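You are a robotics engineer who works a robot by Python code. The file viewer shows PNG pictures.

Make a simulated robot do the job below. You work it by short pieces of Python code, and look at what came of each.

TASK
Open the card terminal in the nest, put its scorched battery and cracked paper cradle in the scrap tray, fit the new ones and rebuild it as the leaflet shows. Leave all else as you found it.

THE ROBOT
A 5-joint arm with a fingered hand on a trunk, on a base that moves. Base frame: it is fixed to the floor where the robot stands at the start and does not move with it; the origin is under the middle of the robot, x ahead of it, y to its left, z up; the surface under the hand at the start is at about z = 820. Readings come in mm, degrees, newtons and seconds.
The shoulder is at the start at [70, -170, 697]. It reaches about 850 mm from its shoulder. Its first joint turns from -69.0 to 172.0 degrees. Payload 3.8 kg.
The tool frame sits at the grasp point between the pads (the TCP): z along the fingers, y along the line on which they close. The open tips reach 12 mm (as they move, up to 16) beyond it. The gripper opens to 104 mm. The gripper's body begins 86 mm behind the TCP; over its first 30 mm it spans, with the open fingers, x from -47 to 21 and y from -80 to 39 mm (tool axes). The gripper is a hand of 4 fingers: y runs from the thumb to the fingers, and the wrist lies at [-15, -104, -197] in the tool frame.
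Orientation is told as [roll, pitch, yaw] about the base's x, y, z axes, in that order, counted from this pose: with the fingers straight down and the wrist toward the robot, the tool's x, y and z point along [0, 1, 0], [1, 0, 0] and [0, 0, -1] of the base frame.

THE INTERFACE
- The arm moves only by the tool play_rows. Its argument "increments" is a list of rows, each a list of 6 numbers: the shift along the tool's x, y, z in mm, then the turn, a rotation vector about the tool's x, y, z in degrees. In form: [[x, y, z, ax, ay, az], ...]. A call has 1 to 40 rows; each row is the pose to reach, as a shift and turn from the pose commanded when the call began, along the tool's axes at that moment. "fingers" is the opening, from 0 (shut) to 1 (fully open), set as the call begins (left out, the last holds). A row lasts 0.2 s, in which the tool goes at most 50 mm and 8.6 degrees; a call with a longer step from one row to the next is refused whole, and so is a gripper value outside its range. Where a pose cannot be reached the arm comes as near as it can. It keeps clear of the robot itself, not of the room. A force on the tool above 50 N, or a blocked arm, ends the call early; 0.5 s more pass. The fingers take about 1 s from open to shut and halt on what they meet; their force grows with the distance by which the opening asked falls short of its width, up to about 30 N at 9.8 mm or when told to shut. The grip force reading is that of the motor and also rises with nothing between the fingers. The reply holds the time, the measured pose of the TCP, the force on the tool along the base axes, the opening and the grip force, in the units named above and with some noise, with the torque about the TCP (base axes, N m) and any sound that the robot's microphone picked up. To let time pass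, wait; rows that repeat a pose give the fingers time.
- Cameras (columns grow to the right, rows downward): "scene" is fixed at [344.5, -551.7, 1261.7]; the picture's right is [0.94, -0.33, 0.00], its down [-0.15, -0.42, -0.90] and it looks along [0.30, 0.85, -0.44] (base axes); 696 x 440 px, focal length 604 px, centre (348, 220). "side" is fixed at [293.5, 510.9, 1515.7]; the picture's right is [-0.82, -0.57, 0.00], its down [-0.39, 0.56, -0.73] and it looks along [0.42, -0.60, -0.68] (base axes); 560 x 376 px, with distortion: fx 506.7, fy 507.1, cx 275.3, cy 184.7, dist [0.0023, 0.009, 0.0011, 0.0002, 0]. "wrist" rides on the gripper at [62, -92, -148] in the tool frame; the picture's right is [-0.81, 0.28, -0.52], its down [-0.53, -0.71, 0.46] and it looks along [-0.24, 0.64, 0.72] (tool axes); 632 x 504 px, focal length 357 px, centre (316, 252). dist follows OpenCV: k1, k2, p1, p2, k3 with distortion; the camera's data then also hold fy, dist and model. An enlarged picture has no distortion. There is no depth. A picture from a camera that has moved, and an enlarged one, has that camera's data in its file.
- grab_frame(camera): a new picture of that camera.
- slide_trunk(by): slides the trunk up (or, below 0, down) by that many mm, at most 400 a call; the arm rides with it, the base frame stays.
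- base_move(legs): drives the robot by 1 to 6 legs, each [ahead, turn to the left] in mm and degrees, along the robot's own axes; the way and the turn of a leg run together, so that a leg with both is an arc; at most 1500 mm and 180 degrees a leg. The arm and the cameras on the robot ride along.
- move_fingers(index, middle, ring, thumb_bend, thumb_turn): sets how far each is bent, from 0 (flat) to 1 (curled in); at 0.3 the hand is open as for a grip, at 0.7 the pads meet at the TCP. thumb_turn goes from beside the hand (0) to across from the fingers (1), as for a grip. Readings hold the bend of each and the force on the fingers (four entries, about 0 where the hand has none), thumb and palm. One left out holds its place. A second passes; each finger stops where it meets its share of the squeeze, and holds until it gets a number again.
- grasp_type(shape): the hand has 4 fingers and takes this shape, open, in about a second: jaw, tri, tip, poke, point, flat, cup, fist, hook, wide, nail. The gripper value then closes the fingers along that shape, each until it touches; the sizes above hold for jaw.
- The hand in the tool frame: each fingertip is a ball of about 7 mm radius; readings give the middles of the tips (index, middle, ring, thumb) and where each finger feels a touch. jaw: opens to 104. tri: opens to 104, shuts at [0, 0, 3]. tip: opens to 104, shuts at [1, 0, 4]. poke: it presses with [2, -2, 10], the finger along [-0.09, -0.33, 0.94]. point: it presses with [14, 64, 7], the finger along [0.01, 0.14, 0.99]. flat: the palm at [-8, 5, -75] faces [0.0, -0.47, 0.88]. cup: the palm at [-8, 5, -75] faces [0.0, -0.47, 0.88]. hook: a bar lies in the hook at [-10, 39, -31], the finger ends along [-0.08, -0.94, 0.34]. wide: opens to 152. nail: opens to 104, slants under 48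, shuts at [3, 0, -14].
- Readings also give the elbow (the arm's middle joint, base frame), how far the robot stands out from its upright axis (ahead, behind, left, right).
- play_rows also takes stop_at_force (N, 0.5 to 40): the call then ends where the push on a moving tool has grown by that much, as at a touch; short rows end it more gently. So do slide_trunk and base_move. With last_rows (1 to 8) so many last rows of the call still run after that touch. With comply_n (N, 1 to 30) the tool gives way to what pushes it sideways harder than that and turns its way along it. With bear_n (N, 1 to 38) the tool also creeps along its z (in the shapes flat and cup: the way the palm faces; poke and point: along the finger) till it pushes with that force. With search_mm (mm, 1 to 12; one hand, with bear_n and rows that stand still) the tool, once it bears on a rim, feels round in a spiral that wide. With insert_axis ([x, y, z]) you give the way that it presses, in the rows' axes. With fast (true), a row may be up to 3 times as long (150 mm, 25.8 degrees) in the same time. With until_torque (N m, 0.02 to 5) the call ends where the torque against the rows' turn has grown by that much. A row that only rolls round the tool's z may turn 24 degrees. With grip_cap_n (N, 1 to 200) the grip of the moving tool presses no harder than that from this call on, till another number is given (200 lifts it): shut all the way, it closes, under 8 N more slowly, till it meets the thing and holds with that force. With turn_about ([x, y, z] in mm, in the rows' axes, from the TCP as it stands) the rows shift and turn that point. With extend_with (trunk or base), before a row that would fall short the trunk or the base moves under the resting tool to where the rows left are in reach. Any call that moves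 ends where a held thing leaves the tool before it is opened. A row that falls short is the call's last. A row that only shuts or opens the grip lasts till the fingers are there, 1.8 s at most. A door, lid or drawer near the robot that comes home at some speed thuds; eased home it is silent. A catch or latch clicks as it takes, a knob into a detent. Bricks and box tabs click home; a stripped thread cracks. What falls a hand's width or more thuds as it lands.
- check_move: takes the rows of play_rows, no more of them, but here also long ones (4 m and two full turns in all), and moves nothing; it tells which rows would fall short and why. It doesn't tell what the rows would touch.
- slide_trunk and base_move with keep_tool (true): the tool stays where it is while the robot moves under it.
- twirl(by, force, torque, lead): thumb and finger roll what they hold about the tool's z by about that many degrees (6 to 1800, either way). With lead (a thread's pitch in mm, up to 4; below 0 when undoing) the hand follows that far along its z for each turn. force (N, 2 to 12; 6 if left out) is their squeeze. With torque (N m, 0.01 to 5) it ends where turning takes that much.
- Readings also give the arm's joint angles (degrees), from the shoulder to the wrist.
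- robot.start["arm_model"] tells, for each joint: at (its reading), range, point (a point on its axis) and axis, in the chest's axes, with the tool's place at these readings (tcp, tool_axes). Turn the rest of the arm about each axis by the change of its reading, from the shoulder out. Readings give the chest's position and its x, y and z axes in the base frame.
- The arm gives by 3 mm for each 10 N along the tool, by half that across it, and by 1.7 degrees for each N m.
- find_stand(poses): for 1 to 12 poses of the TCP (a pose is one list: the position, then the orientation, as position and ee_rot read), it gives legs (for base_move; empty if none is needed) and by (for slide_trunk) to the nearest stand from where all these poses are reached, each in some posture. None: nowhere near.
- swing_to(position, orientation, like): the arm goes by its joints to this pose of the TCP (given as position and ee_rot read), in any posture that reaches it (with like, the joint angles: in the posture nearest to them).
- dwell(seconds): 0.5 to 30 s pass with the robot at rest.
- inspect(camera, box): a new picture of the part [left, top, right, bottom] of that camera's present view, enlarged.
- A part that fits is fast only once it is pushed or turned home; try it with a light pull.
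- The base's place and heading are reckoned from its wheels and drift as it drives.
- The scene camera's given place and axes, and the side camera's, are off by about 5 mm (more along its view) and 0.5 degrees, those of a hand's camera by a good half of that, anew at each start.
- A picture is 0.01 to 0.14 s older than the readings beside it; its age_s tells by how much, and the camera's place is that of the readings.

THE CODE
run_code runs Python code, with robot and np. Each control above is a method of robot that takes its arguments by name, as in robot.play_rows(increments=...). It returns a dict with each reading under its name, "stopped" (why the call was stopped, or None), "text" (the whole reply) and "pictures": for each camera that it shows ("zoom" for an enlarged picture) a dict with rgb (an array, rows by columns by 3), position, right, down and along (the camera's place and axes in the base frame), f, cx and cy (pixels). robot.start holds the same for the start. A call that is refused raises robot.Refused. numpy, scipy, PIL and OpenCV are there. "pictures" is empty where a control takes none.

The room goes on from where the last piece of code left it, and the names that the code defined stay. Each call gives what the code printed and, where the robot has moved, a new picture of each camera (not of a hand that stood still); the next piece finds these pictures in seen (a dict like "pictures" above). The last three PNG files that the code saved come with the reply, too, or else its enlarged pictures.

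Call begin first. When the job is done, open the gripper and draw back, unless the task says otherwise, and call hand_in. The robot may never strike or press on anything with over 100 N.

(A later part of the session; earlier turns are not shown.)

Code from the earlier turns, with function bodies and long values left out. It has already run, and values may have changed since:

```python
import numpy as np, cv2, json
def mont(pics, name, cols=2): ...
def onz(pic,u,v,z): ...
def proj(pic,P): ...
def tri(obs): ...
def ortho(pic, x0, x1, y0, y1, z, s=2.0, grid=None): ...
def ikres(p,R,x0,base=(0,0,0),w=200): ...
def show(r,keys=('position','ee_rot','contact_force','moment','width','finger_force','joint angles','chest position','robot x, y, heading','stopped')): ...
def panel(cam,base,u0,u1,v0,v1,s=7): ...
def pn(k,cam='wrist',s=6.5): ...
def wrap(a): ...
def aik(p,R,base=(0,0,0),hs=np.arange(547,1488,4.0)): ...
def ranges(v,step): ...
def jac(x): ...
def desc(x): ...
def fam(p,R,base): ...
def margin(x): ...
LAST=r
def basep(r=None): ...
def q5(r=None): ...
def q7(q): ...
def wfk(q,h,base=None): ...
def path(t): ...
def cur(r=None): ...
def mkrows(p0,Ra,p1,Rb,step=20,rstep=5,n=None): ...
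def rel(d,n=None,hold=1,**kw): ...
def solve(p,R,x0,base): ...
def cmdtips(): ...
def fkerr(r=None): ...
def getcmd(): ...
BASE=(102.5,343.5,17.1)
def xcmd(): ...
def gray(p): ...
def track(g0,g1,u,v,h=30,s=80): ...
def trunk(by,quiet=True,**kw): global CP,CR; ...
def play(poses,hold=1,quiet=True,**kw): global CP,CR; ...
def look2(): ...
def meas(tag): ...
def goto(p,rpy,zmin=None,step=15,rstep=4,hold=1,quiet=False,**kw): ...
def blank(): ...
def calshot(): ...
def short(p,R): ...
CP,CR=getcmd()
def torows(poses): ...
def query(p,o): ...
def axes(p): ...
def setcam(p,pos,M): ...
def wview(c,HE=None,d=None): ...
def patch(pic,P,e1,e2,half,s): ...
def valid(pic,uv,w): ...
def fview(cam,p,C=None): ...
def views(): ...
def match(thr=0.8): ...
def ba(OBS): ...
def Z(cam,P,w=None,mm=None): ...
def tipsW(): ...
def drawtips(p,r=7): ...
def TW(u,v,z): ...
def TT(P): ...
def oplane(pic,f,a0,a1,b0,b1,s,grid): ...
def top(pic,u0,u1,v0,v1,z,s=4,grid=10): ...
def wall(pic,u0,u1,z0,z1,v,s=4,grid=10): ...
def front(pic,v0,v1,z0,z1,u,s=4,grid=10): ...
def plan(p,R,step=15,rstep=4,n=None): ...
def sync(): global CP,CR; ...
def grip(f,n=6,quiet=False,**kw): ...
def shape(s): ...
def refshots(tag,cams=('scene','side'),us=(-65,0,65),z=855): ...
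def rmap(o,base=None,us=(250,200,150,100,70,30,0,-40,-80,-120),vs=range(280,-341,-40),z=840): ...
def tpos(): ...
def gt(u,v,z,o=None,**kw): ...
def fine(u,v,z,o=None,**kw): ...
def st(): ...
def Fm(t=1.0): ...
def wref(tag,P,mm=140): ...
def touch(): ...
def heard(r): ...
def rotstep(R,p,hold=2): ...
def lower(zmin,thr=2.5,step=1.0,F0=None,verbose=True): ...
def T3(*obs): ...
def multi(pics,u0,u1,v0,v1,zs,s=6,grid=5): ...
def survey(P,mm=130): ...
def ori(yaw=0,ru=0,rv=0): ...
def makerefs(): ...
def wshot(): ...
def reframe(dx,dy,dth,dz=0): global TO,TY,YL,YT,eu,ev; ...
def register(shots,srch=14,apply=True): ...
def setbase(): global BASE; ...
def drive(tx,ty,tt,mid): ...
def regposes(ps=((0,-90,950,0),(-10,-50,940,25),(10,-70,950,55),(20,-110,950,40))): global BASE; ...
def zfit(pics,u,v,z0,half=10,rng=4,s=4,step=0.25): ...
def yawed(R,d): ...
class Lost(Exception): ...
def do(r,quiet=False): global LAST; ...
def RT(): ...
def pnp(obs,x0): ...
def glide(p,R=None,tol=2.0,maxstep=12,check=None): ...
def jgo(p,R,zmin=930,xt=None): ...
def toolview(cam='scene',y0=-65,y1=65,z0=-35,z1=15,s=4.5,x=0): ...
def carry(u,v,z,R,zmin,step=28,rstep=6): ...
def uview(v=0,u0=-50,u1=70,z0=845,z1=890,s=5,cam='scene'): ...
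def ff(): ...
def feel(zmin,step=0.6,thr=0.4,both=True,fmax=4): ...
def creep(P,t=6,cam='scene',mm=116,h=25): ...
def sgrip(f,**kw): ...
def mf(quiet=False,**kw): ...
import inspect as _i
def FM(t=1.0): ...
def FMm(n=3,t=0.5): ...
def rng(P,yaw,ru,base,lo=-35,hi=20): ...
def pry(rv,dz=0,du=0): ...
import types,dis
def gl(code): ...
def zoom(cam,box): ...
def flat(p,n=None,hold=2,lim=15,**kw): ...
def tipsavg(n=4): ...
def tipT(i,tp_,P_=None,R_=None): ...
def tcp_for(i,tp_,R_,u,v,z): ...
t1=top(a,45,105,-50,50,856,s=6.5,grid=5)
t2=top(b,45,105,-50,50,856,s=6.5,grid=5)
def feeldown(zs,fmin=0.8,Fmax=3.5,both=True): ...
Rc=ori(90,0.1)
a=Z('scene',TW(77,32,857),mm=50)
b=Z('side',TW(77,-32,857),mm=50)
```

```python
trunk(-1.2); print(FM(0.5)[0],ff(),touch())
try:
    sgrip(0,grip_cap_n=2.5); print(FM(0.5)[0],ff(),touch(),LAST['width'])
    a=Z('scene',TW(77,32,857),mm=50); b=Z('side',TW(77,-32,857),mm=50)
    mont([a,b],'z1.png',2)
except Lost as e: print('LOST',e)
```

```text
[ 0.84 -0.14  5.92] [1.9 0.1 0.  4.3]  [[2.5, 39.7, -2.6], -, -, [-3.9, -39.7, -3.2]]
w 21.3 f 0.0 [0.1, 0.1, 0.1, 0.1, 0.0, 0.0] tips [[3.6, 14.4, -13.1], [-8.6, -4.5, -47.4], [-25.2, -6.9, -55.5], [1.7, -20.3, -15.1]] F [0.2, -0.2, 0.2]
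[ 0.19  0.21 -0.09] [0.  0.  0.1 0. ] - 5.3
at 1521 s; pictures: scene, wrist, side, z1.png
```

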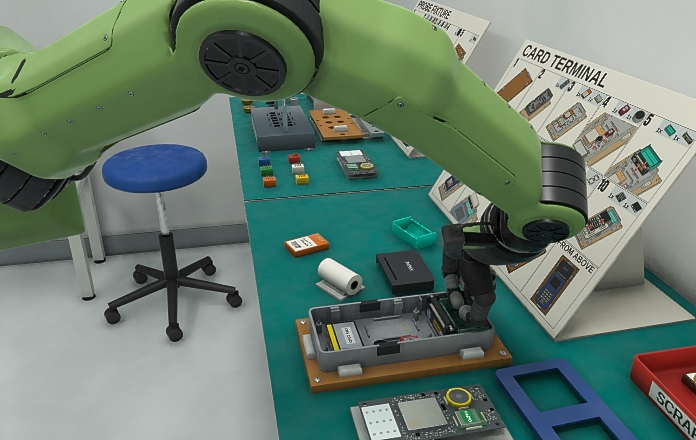

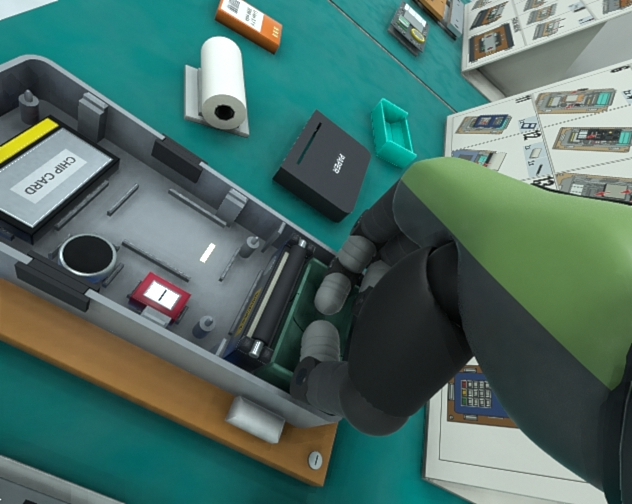

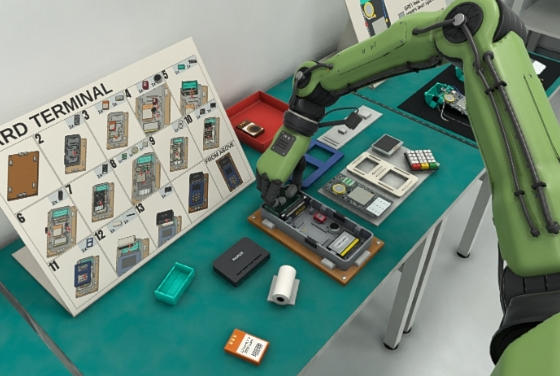

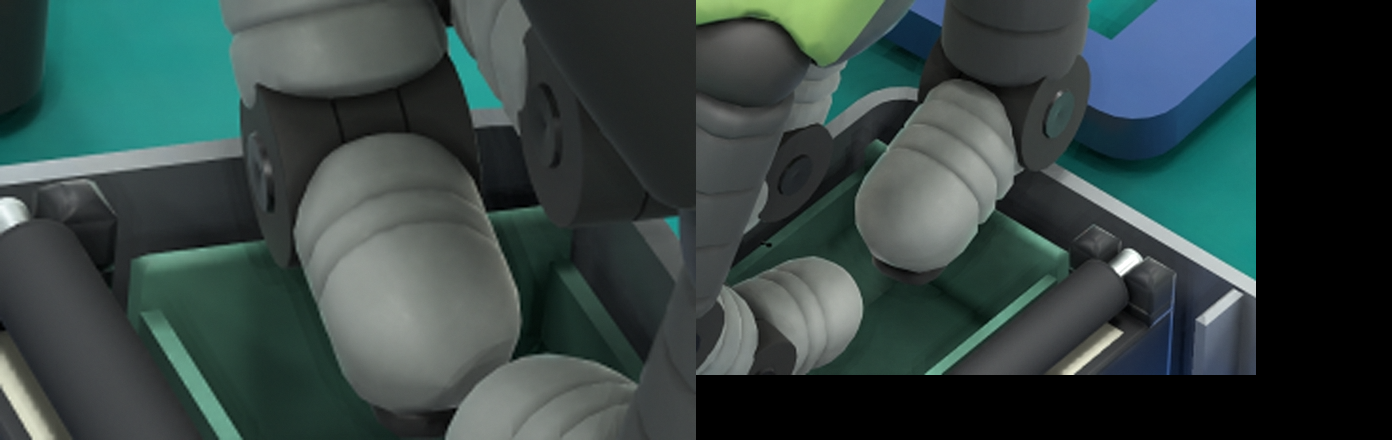

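```python
trunk(70)
do(robot.play_rows(increments=[[0]*6],grip_cap_n=200),True)
shape('point'); robot.dwell(seconds=1)
print(tipsavg(2).round(1),LAST['bend'])
mf(index=0.27,middle=0.55); robot.dwell(seconds=1)
tp=tipsavg(); print(tp.round(1),LAST['bend'],LAST['finger forces'])
gt(60,-35,915,ori(20),zmin=905)
a=Z('scene',TW(85,-20,935),mm=200); b=Z('side',TW(85,-20,935),mm=200)
mont([a,b],'z1.png',2)
```

```text
[[ 13.9  62.4   0. ]
 [ -9.3  -6.6 -57.4]
 [-23.5  -9.6 -63.1]
 [ 18.8  31.3 -27.7]] [0.29, 1.0, 1.0, 0.99, 0.87]
{'index': 0.27, 'middle': 0.55} [0.27, 0.79, 1.0, 0.99, 0.87] [[6.3, 62.2, 0.1], [-9.9, 6.0, -24.3], [-23.5, -9.6, -63.1], [18.8, 31.3, -27.7]] [0.1 0.  0.  0.1]
[[  6.3  62.2   0.1]
 [-11.   26.5   4.4]
 [-23.5  -9.6 -63.1]
 [ 18.8  31.3 -27.7]] [0.27, 0.55, 1.0, 0.99, 0.87] [0.1, 0.0, 0.1, 0.0, 0.1, 0.0]
at 1541 s; pictures: scene, wrist, side, z1.png
```

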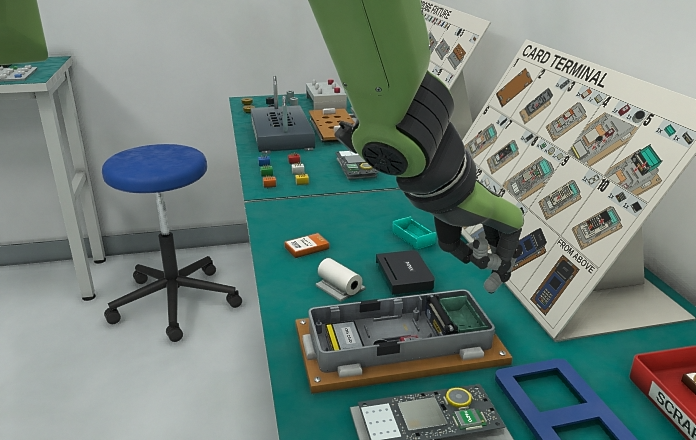

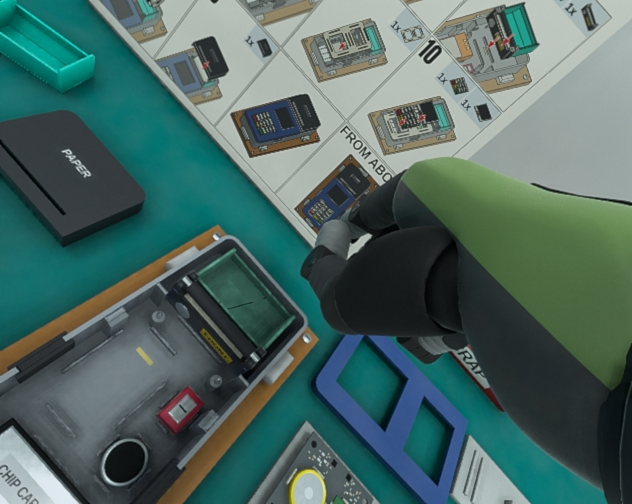

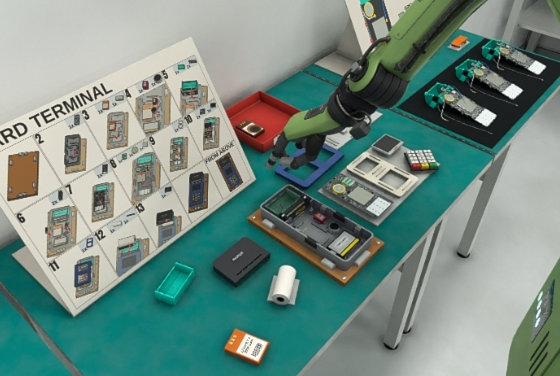

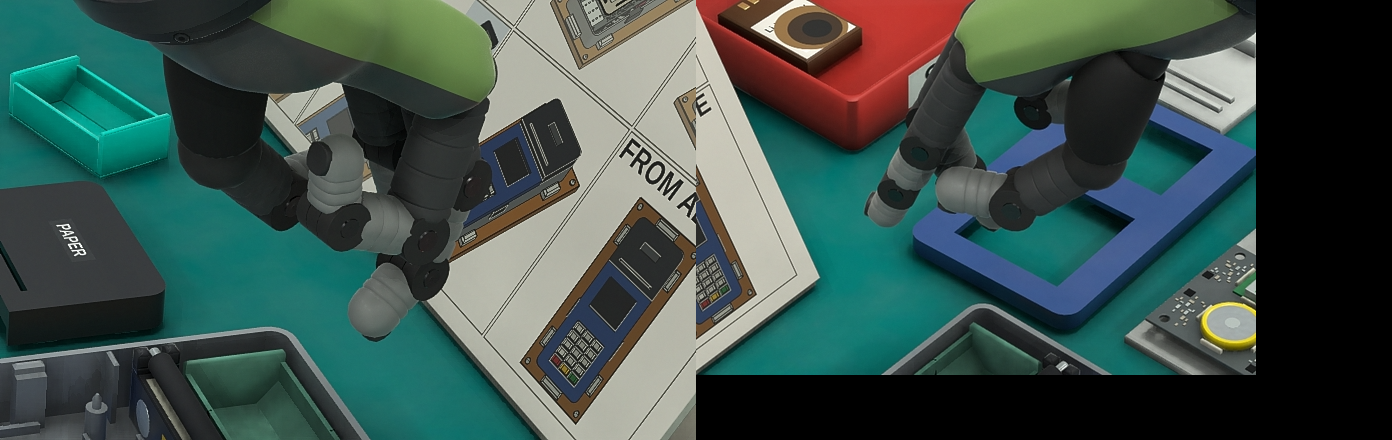

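```python
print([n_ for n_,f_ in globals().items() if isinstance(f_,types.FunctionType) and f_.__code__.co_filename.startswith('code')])
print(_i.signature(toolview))
for tb,tt_ in ((0.99,0.0),(0.5,0.0),(0.0,0.0)):
    mf(thumb_bend=tb,thumb_turn=tt_,quiet=True); robot.dwell(seconds=1.2); print(tb,tt_,tipsavg(1)[3],LAST['finger forces'])
mf(index=0.31,middle=0.595,quiet=True); robot.dwell(seconds=0.6)
tp=tipsavg(); print(tp.round(1))
a=Z('scene',TW(85,-20,935),mm=200); b=Z('side',TW(85,-20,935),mm=200)
mont([a,b],'z1.png',2)
```

```text
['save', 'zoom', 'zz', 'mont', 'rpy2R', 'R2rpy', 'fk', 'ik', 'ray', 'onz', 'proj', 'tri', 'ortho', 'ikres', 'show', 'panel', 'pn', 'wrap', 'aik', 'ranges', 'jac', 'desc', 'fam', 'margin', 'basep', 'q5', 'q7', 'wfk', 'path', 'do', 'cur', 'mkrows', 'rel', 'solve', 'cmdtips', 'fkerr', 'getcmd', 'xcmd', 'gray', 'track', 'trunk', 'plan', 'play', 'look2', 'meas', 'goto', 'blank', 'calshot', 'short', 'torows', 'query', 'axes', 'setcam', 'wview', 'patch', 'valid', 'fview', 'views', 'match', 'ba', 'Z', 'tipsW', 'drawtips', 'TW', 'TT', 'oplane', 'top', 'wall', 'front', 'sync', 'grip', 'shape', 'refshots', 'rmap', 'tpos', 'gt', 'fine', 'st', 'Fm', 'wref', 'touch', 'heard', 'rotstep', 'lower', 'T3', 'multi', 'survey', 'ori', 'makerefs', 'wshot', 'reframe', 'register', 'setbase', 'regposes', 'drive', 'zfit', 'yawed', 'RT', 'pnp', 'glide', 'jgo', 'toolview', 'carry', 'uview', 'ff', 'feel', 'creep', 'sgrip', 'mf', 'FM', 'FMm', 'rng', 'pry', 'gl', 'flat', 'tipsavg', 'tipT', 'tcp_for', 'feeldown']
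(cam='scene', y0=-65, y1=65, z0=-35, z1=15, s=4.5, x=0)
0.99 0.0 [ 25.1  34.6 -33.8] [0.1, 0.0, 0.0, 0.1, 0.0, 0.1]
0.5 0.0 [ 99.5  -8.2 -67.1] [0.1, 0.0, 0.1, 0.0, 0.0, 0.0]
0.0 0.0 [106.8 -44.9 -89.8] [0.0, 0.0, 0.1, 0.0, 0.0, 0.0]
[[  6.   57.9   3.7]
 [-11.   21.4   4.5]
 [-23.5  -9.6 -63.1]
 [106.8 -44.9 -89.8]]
at 1551 s; pictures: scene, wrist, side, z1.png
```

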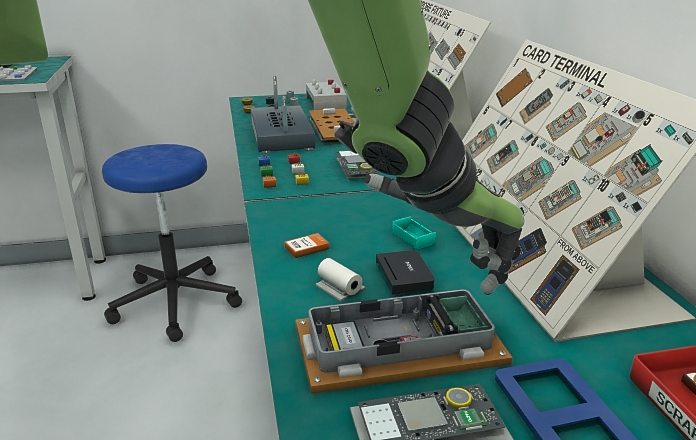

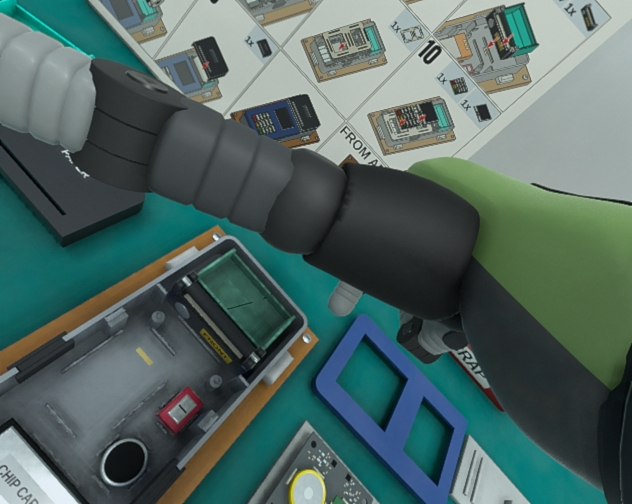

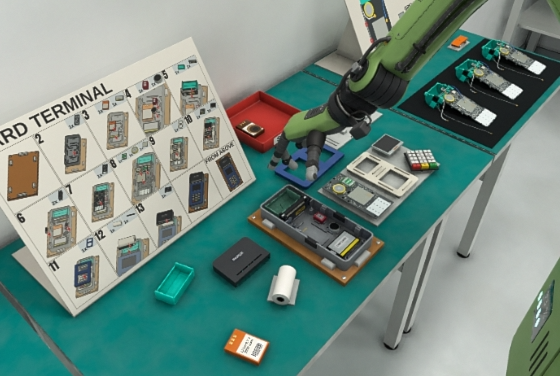

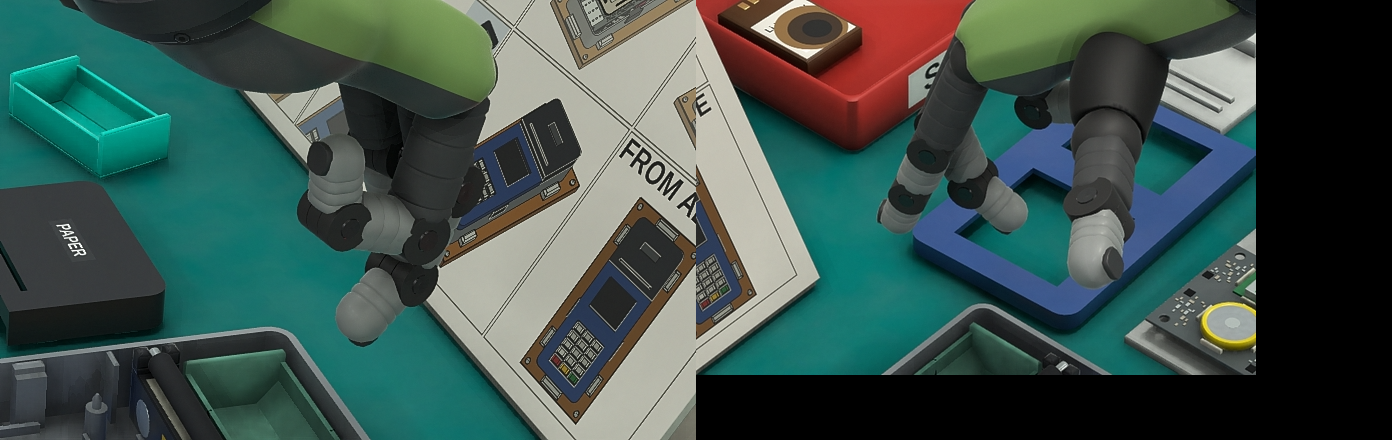

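```python
tp[0]=(6.1,57.5,3.0); tp[1]=(-11,21,4.5)
tv=toolview('side',y0=0,y1=85,z0=-50,z1=20,s=7,x=6)
Ri=ori(68,0,0)
tgt=tcp_for(0,tp,Ri,76.8,19.5,848.5); print(tgt,tipT(1,tp,TW(*tgt),Ri),fam(TW(*tgt),Ri,BASE))
gt(tgt[0],tgt[1],890,Ri,zmin=885)
fine(tgt[0],tgt[1],872,Ri,zmin=870)
a=Z('scene',TW(77,0,862),mm=120); b=Z('side',TW(77,0,862),mm=120)
mont([a,b,tv],'z1.png',2)
```

```text
[ 60.92 -36.1  851.5 ] [ 78.98 -20.75 847.  ] [ -48.16  118.38   91.1    31.4    77.25 1167.07]
T cmd [ 60.87 -36.3  872.27] [-0.02 -0.01 61.74] read [ 60.65 -36.88 871.4 ] [0.0, -0.2, 61.4] F [-0.8, 0.1, -0.3] w 156.8
at 1558 s; pictures: scene, wrist, side, z1.png
```

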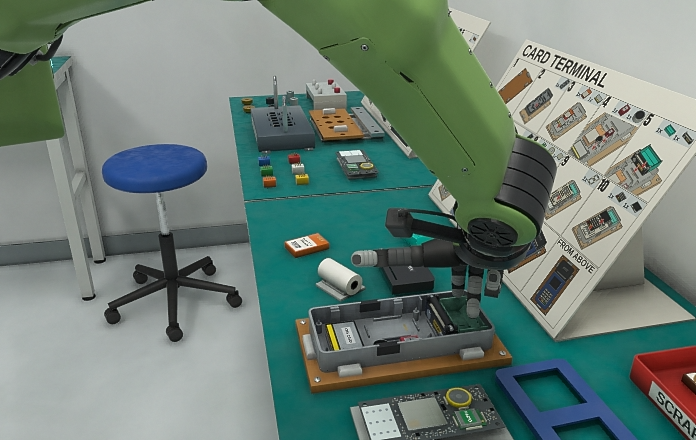

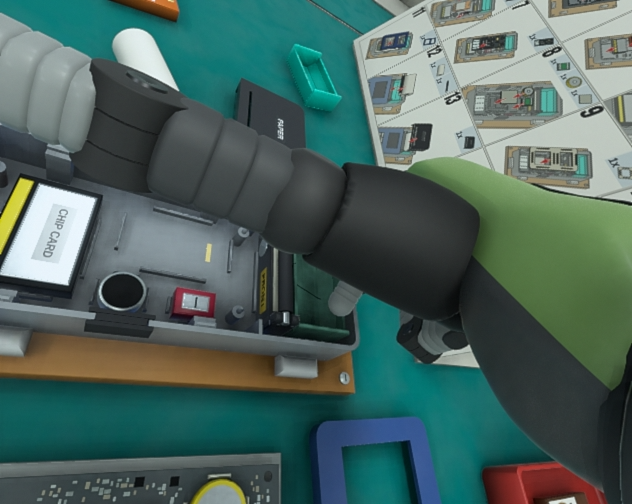

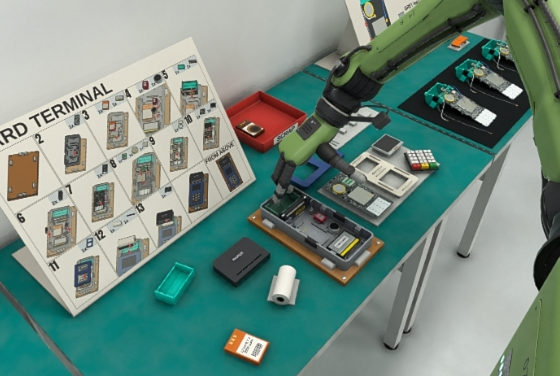

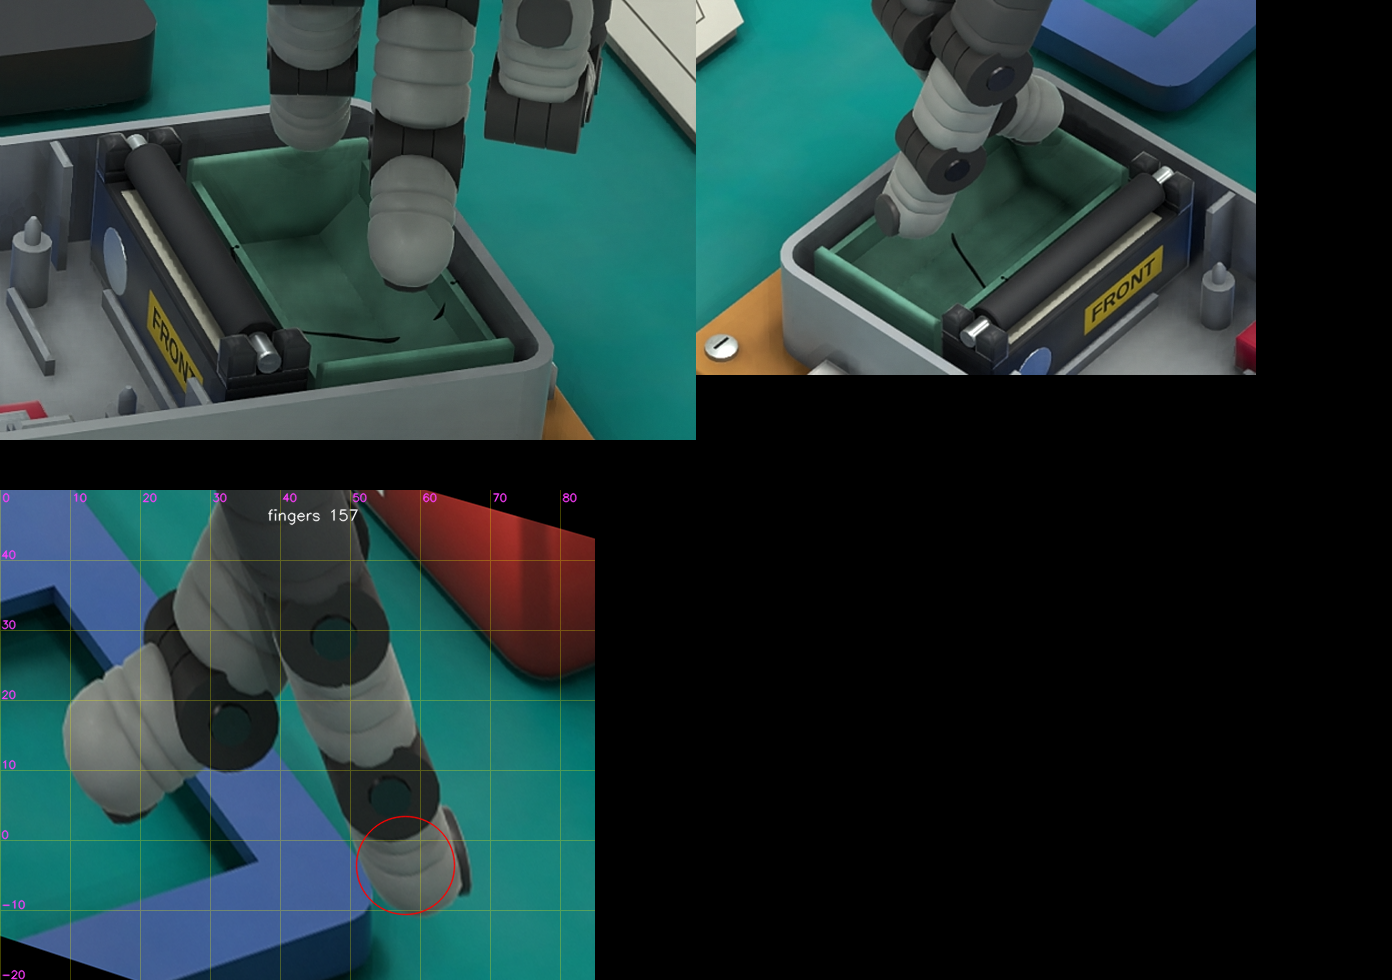

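```python
mf(middle=0.572,quiet=True); tp[1]=(-11,24,4.5)
tgt=tcp_for(0,tp,Ri,76.3,18.6,848.5); print(tgt,tipT(1,tp,TW(*tgt),Ri))
fine(tgt[0],tgt[1],866,Ri,zmin=864)
for z_ in (862,859,856,854,852.5,851.5):
    trunk(z_-CP[2]); Fq=FM(0.5)[0]; f=np.array(LAST['finger forces']); print(round(CP[2],1),f[[0,1,2,4]],touch(),Fq)
    if f.max()>0.6 or Fq[2]>1.2: break
a=Z('scene',TW(77,0,852),mm=100); b=Z('side',TW(77,0,852),mm=100)
mont([a,b],'z1.png',2)
```

```text
[ 60.42 -37.   851.5 ] [ 79.61 -18.87 847.  ]
T cmd [ 60.33 -36.89 866.1 ] [-0.02  0.04 61.7 ] read [ 60.42 -37.5  865.9 ] [0.0, -0.2, 61.4] F [0.7, 0.5, 0.1] w 156.8 
862.0 [0.  0.  0.2 0.1] - [ 0.1   0.24 -0.37]
859.0 [0.  0.  0.  0.1] - [-0.47  0.06  0.33]
856.0 [0.  0.1 0.  0. ] - [-0.29 -0.06  0.06]
854.0 [0.  0.1 0.1 0. ] - [-0.48  0.29  0.46]
852.5 [0.  0.  0.1 0. ] - [-0.15  0.26 -0.1 ]
851.5 [0. 0. 0. 0.] - [ 0.31 -0.41 -0.13]
at 1567 s; pictures: scene, wrist, side, z1.png
```

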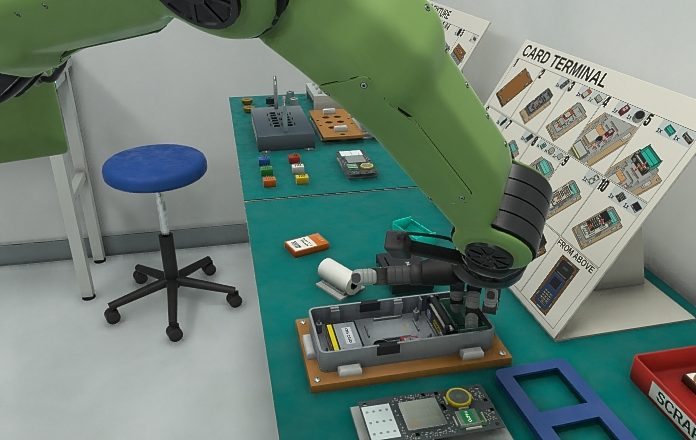

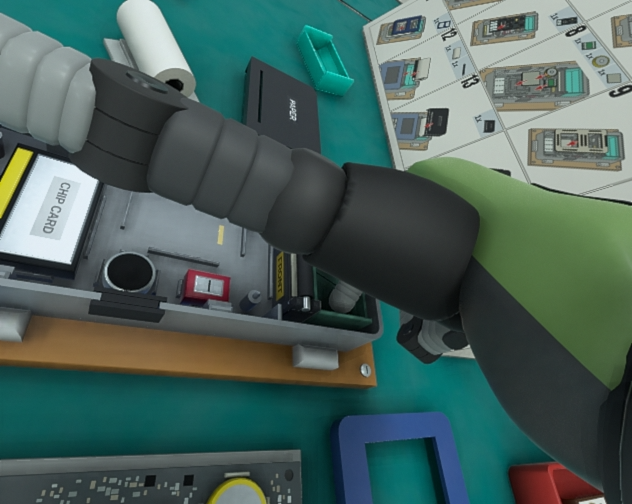

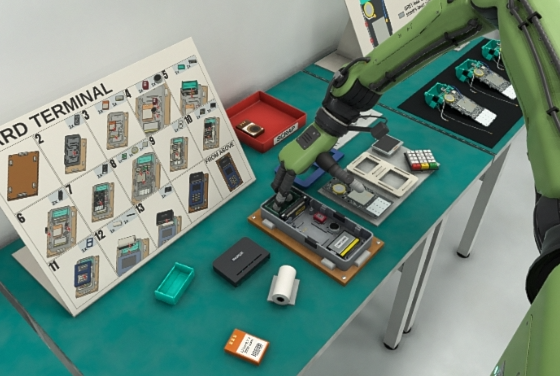

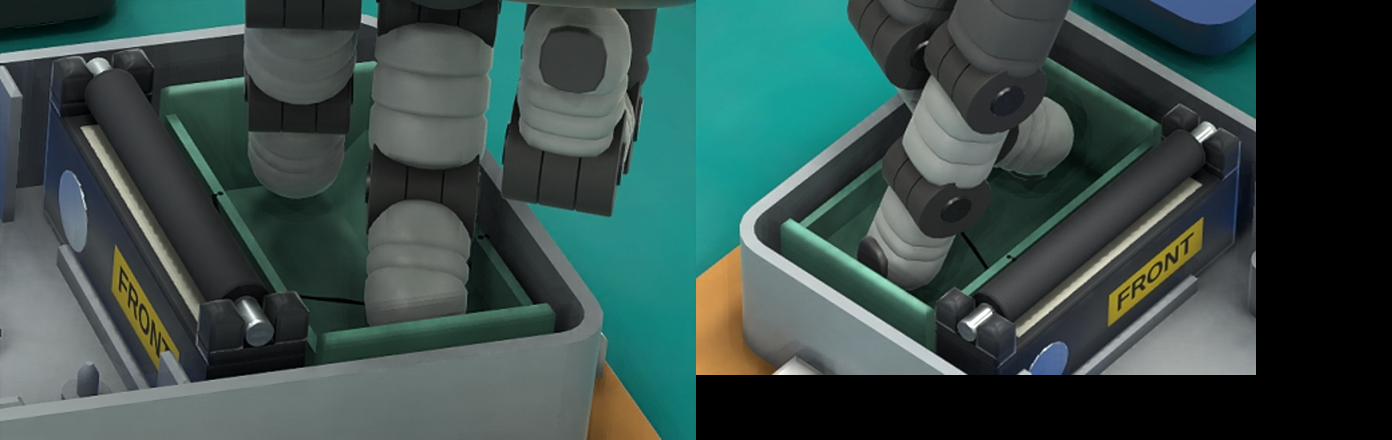

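```python
trunk(-1.3); print(ff(),touch())
for i in range(5):
    p_=TT(CP); rotstep(Ri,TW(p_[0],p_[1]+0.7,p_[2])); f=ff(); print(TT(CP).round(1),f,touch())
    if f[0]>0.25: break
do(robot.play_rows(increments=[[0]*6],grip_cap_n=8),True)
mf(middle=0.68); print(FM(0.5)[0],ff(),touch(),LAST['fingertips'][:2],heard(LAST))
CRSEAT=(TT(CP).copy(),CR.copy()); print(CRSEAT[0])
try:
    for dz in (1.5,1.5,2):
        trunk(dz); Fq=FM(0.5)[0]; print(Fq,ff(),touch(),heard(LAST))
        if Fq[2]<-0.9: break
except Lost as e: print('LOST',e)
a=Z('scene',TW(77,0,852),mm=100); b=Z('side',TW(77,0,852),mm=100)
mont([a,b],'z1.png',2)
```

```text
[0.1 0.  0.  0.1] -
[ 60.3 -36.2 850.2] [0.  0.1 0.  0. ] -
[ 60.3 -35.5 850.2] [0.  0.1 0.1 0. ] -
[ 60.3 -34.8 850.2] [0.  0.1 0.  0. ] -
[ 60.3 -34.1 850.2] [0.1 0.  0.  0. ] -
[ 60.3 -33.4 850.2] [0.  0.1 0.1 0. ] -
{'middle': 0.68} [0.31, 0.62, 1.0, 0.01, 0.0] [[6.6, 57.5, 3.2], [-11.8, 15.0, 5.3], [-23.5, -9.6, -63.1], [108.0, -46.1, -89.3]] [0.9 1.1 0.1 0. ]
[0.39 0.62 0.43] [0.  1.2 0.1 0. ]  [-, [-13.7, 9.2, 4.8], -, -] [[6.0, 56.2, 3.5], [-10.7, 13.9, 5.6]] []
[ 60.33 -33.39 850.2 ]
[ 0.34  1.82 -0.51] [0.  1.3 0.  0.1]  [-, [-14.2, 9.0, 4.4], -, -] []
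[ 0.57  1.76 -0.28] [0.  1.4 0.  0. ]  [-, [-12.8, 8.5, 5.0], -, -] []
[ 0.03  1.51 -0.95] [0.  1.3 0.1 0. ]  [-, [-13.0, 8.1, 5.3], -, -] []
at 1579 s; pictures: scene, wrist, side, z1.png
```

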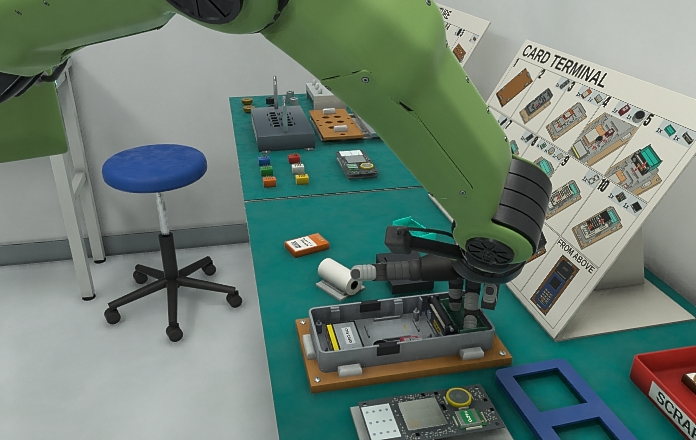

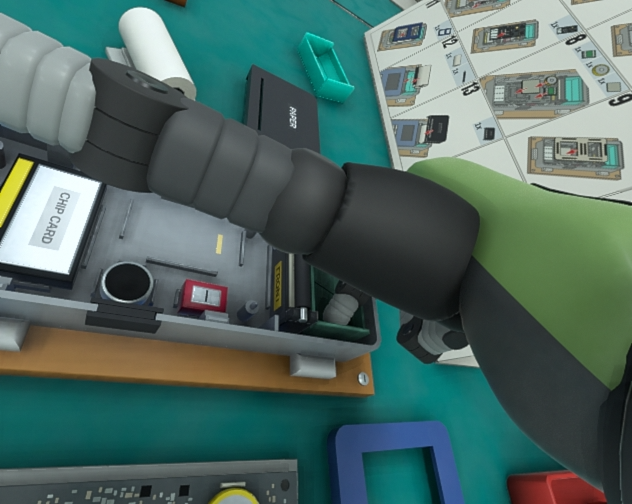

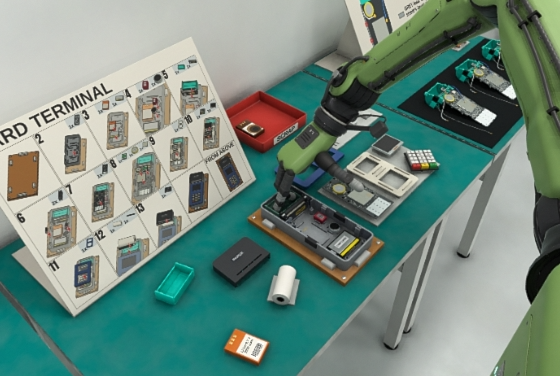

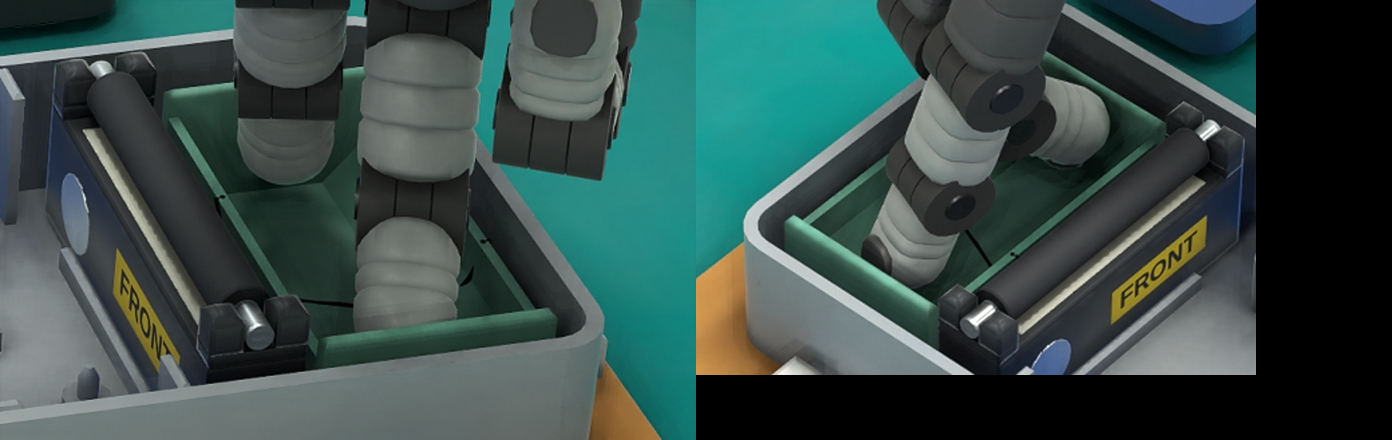

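```python
r=robot.dwell(seconds=1); print(r['text']); st()
tp2=tipsavg(3); print(tp2.round(1)); print(tipT(0,tp2),tipT(1,tp2))
a=Z('scene',TW(77,0,852),mm=100); b=Z('side',TW(77,0,852),mm=100)
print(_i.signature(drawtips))
t1=top(a,45,105,-50,50,856,s=6.5,grid=5); t2=top(b,45,105,-50,50,856,s=6.5,grid=5)
mont([t1,t2],'z1.png',2)
for pic,nm in ((a,'a'),(b,'b')):
    print(nm,[np.round(proj(pic,TW(*tipT(i,tp2))),0) for i in (0,1)])
```

```text
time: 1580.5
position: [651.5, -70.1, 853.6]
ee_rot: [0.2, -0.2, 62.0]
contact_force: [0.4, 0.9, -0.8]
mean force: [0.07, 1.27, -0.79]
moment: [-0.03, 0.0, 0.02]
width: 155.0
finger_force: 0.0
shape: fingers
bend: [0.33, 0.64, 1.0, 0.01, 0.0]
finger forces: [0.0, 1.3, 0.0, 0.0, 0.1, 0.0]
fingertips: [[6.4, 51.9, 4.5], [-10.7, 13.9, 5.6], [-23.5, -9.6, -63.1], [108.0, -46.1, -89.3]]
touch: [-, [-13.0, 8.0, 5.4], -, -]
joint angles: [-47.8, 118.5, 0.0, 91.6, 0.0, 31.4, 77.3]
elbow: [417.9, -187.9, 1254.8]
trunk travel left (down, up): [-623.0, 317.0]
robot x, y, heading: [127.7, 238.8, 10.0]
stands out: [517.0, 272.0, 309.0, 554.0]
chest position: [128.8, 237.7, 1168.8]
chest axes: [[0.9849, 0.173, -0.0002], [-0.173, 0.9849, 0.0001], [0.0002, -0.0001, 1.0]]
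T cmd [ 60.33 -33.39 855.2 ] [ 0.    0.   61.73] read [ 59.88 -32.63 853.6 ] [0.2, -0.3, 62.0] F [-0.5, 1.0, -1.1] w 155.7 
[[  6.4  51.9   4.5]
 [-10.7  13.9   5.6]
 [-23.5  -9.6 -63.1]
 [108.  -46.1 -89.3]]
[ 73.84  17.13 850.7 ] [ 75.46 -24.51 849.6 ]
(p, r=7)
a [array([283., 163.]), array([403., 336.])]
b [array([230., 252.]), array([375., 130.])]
at 1581 s; pictures: scene, wrist, side, z1.png
```

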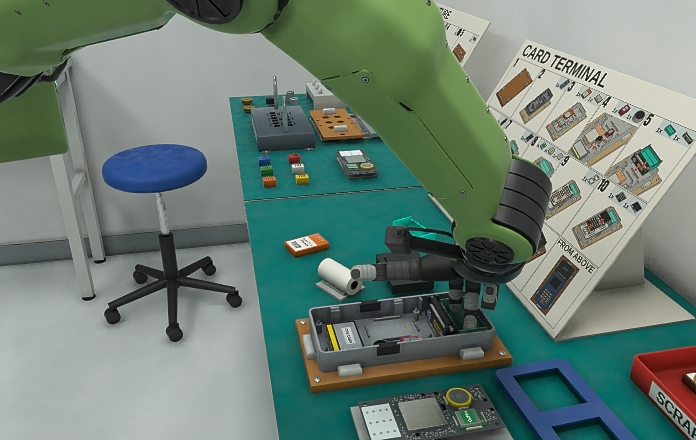

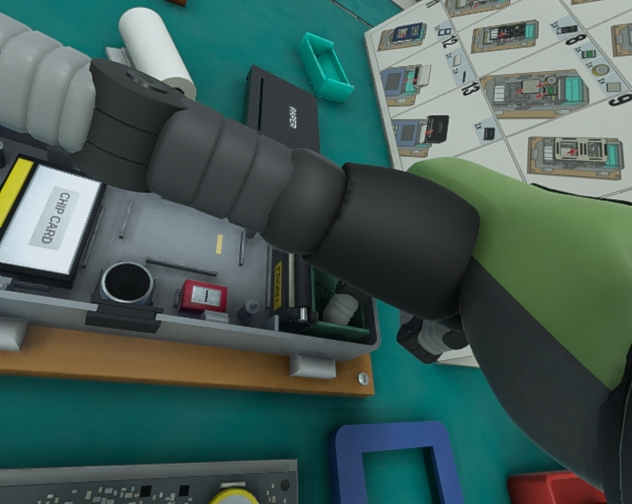

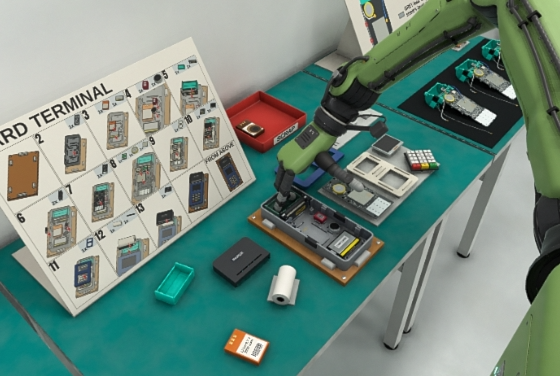

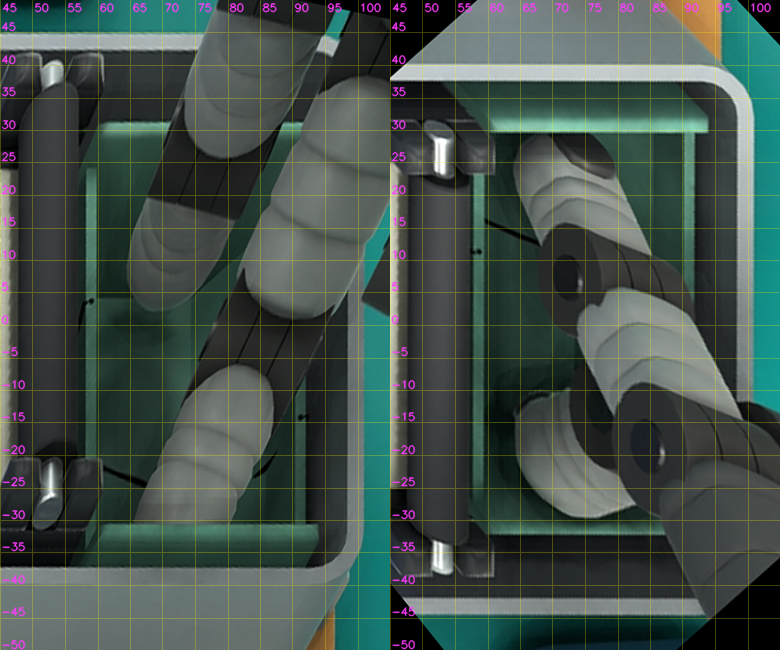

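```python
def fstate(): 
    t_=tipsavg(1); return (np.array(LAST['finger forces'])[[0,1]],t_[0].round(1),t_[1].round(1),LAST['bend'][:2],touch())
try: mf(middle=0.60,quiet=True)
except Lost as e: print(e)
print(fstate())
trunk(850.2-CP[2])
p_=TT(CP); rotstep(Ri,TW(p_[0]+1.8,p_[1]+3.5,p_[2])); print(fstate())
for i in range(6):
    p_=TT(CP); rotstep(Ri,TW(p_[0],p_[1]+0.6,p_[2])); s_=fstate(); print(TT(CP).round(1),s_)
    if s_[0][0]>0.25: break
robot.dwell(seconds=1.5); print(fstate())
```

```text
(array([0., 0.]), array([ 5.3, 54. ,  4.2]), array([-10.6,  20. ,   4.5]), [0.33, 0.6], '-')
(array([0. , 0.1]), array([ 6.3, 52. ,  4.7]), array([-10.6,  20. ,   4.5]), [0.34, 0.6], '-')
[ 62.1 -29.3 850.2] (array([0., 0.]), array([ 6.3, 52. ,  4.7]), array([-10.6,  20. ,   4.5]), [0.34, 0.6], '-')
[ 62.1 -28.7 850.2] (array([0., 0.]), array([ 6.2, 47.4,  5.3]), array([-10.6,  20. ,   4.5]), [0.36, 0.6], '-')
[ 62.1 -28.1 850.2] (array([0.1, 0.1]), array([ 6.1, 51.6,  5.6]), array([-10.6,  20. ,   4.5]), [0.34, 0.6], '-')
[ 62.1 -27.5 850.2] (array([1.2, 0. ]), array([ 6.4, 50.7,  5.3]), array([-10.6,  20. ,   4.5]), [0.35, 0.6], ' [[10.0, 57.4, 2.0], -, -, -]')
(array([3., 0.]), array([ 4.6, 51.6,  4.6]), array([-10.6,  20. ,   4.5]), [0.35, 0.6], ' [[10.3, 58.6, 2.1], -, -, -]')
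at 1596 s; pictures: scene, wrist, side
```

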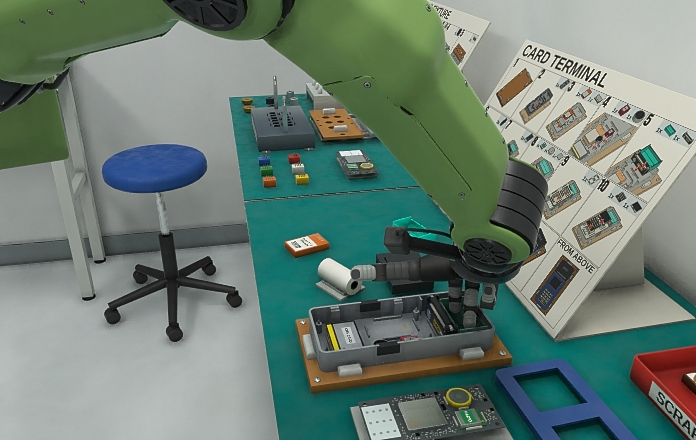

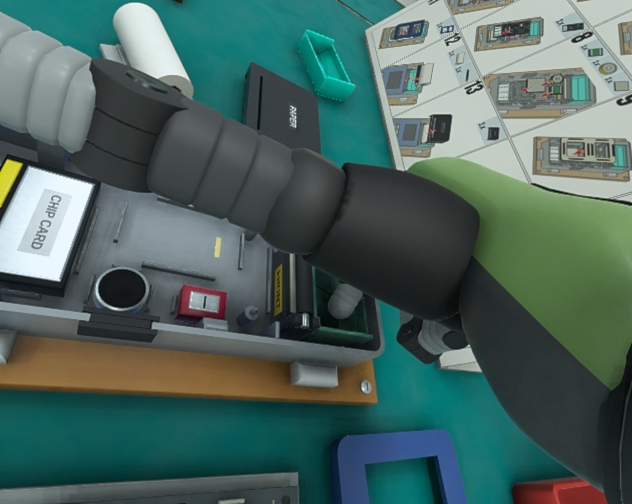

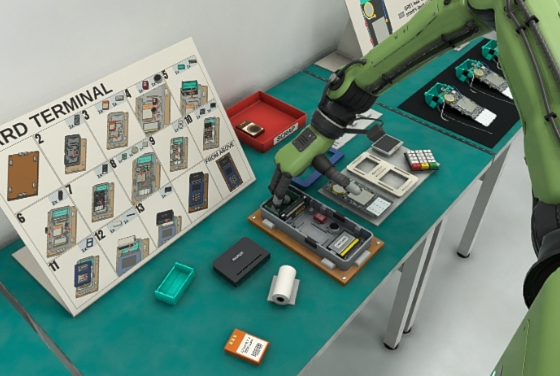

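```python
p_=TT(CP)
try: rotstep(Ri,TW(p_[0]-0.5,p_[1]-4,p_[2]))
except Lost as e: print(e)
print(fstate())
trunk(6); print(fstate()); trunk(60)
a=Z('scene',TW(77,0,852),mm=110); b=Z('side',TW(77,0,852),mm=110)
shape('jaw'); robot.dwell(seconds=2); grip(1.0,grip_cap_n=200)
mf(middle=0.572,ring=1.0,thumb_bend=0.0,thumb_turn=0.0); robot.dwell(seconds=2.5)
tp=tipsavg(); print(tp.round(1),LAST['bend'])
t1=top(a,45,105,-50,50,856,s=6.5,grid=5); t2=top(b,45,105,-50,50,856,s=6.5,grid=5)
mont([t1,t2],'z1.png',2)
```

```text
(array([0., 0.]), array([ 6.3, 51.8,  4.7]), array([-10.6,  20. ,   4.5]), [0.34, 0.6], '-')
(array([0. , 0.1]), array([ 5.3, 53.7,  5.5]), array([-10.6,  20. ,   4.5]), [0.34, 0.6], '-')
w 94.9 f 0.1 [0.1, 0.1, 0.1, 0.0, 0.0, 0.0] tips [[6.2, 58.7, 3.7], [-10.5, 59.2, 3.4], [-27.3, 60.5, 0.4], [-0.2, -58.5, 1.2]] F [-0.4, 0.4, -0.3]
{'middle': 0.572, 'ring': 1.0, 'thumb_bend': 0.0, 'thumb_turn': 0.0} [0.31, 0.57, 0.72, 0.01, 0.71] [[6.2, 58.7, 3.7], [-11.0, 24.7, 4.8], [-27.7, 6.3, -4.7], [45.4, -78.5, -16.7]] [0.1 0.  0.  0.2]
[[  6.2  58.7   3.7]
 [-11.   24.7   4.8]
 [-24.8  -9.3 -63.1]
 [107.  -46.8 -89.6]] [0.31, 0.57, 1.0, 0.0, 0.03]
at 1610 s; pictures: scene, wrist, side, z1.png
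```

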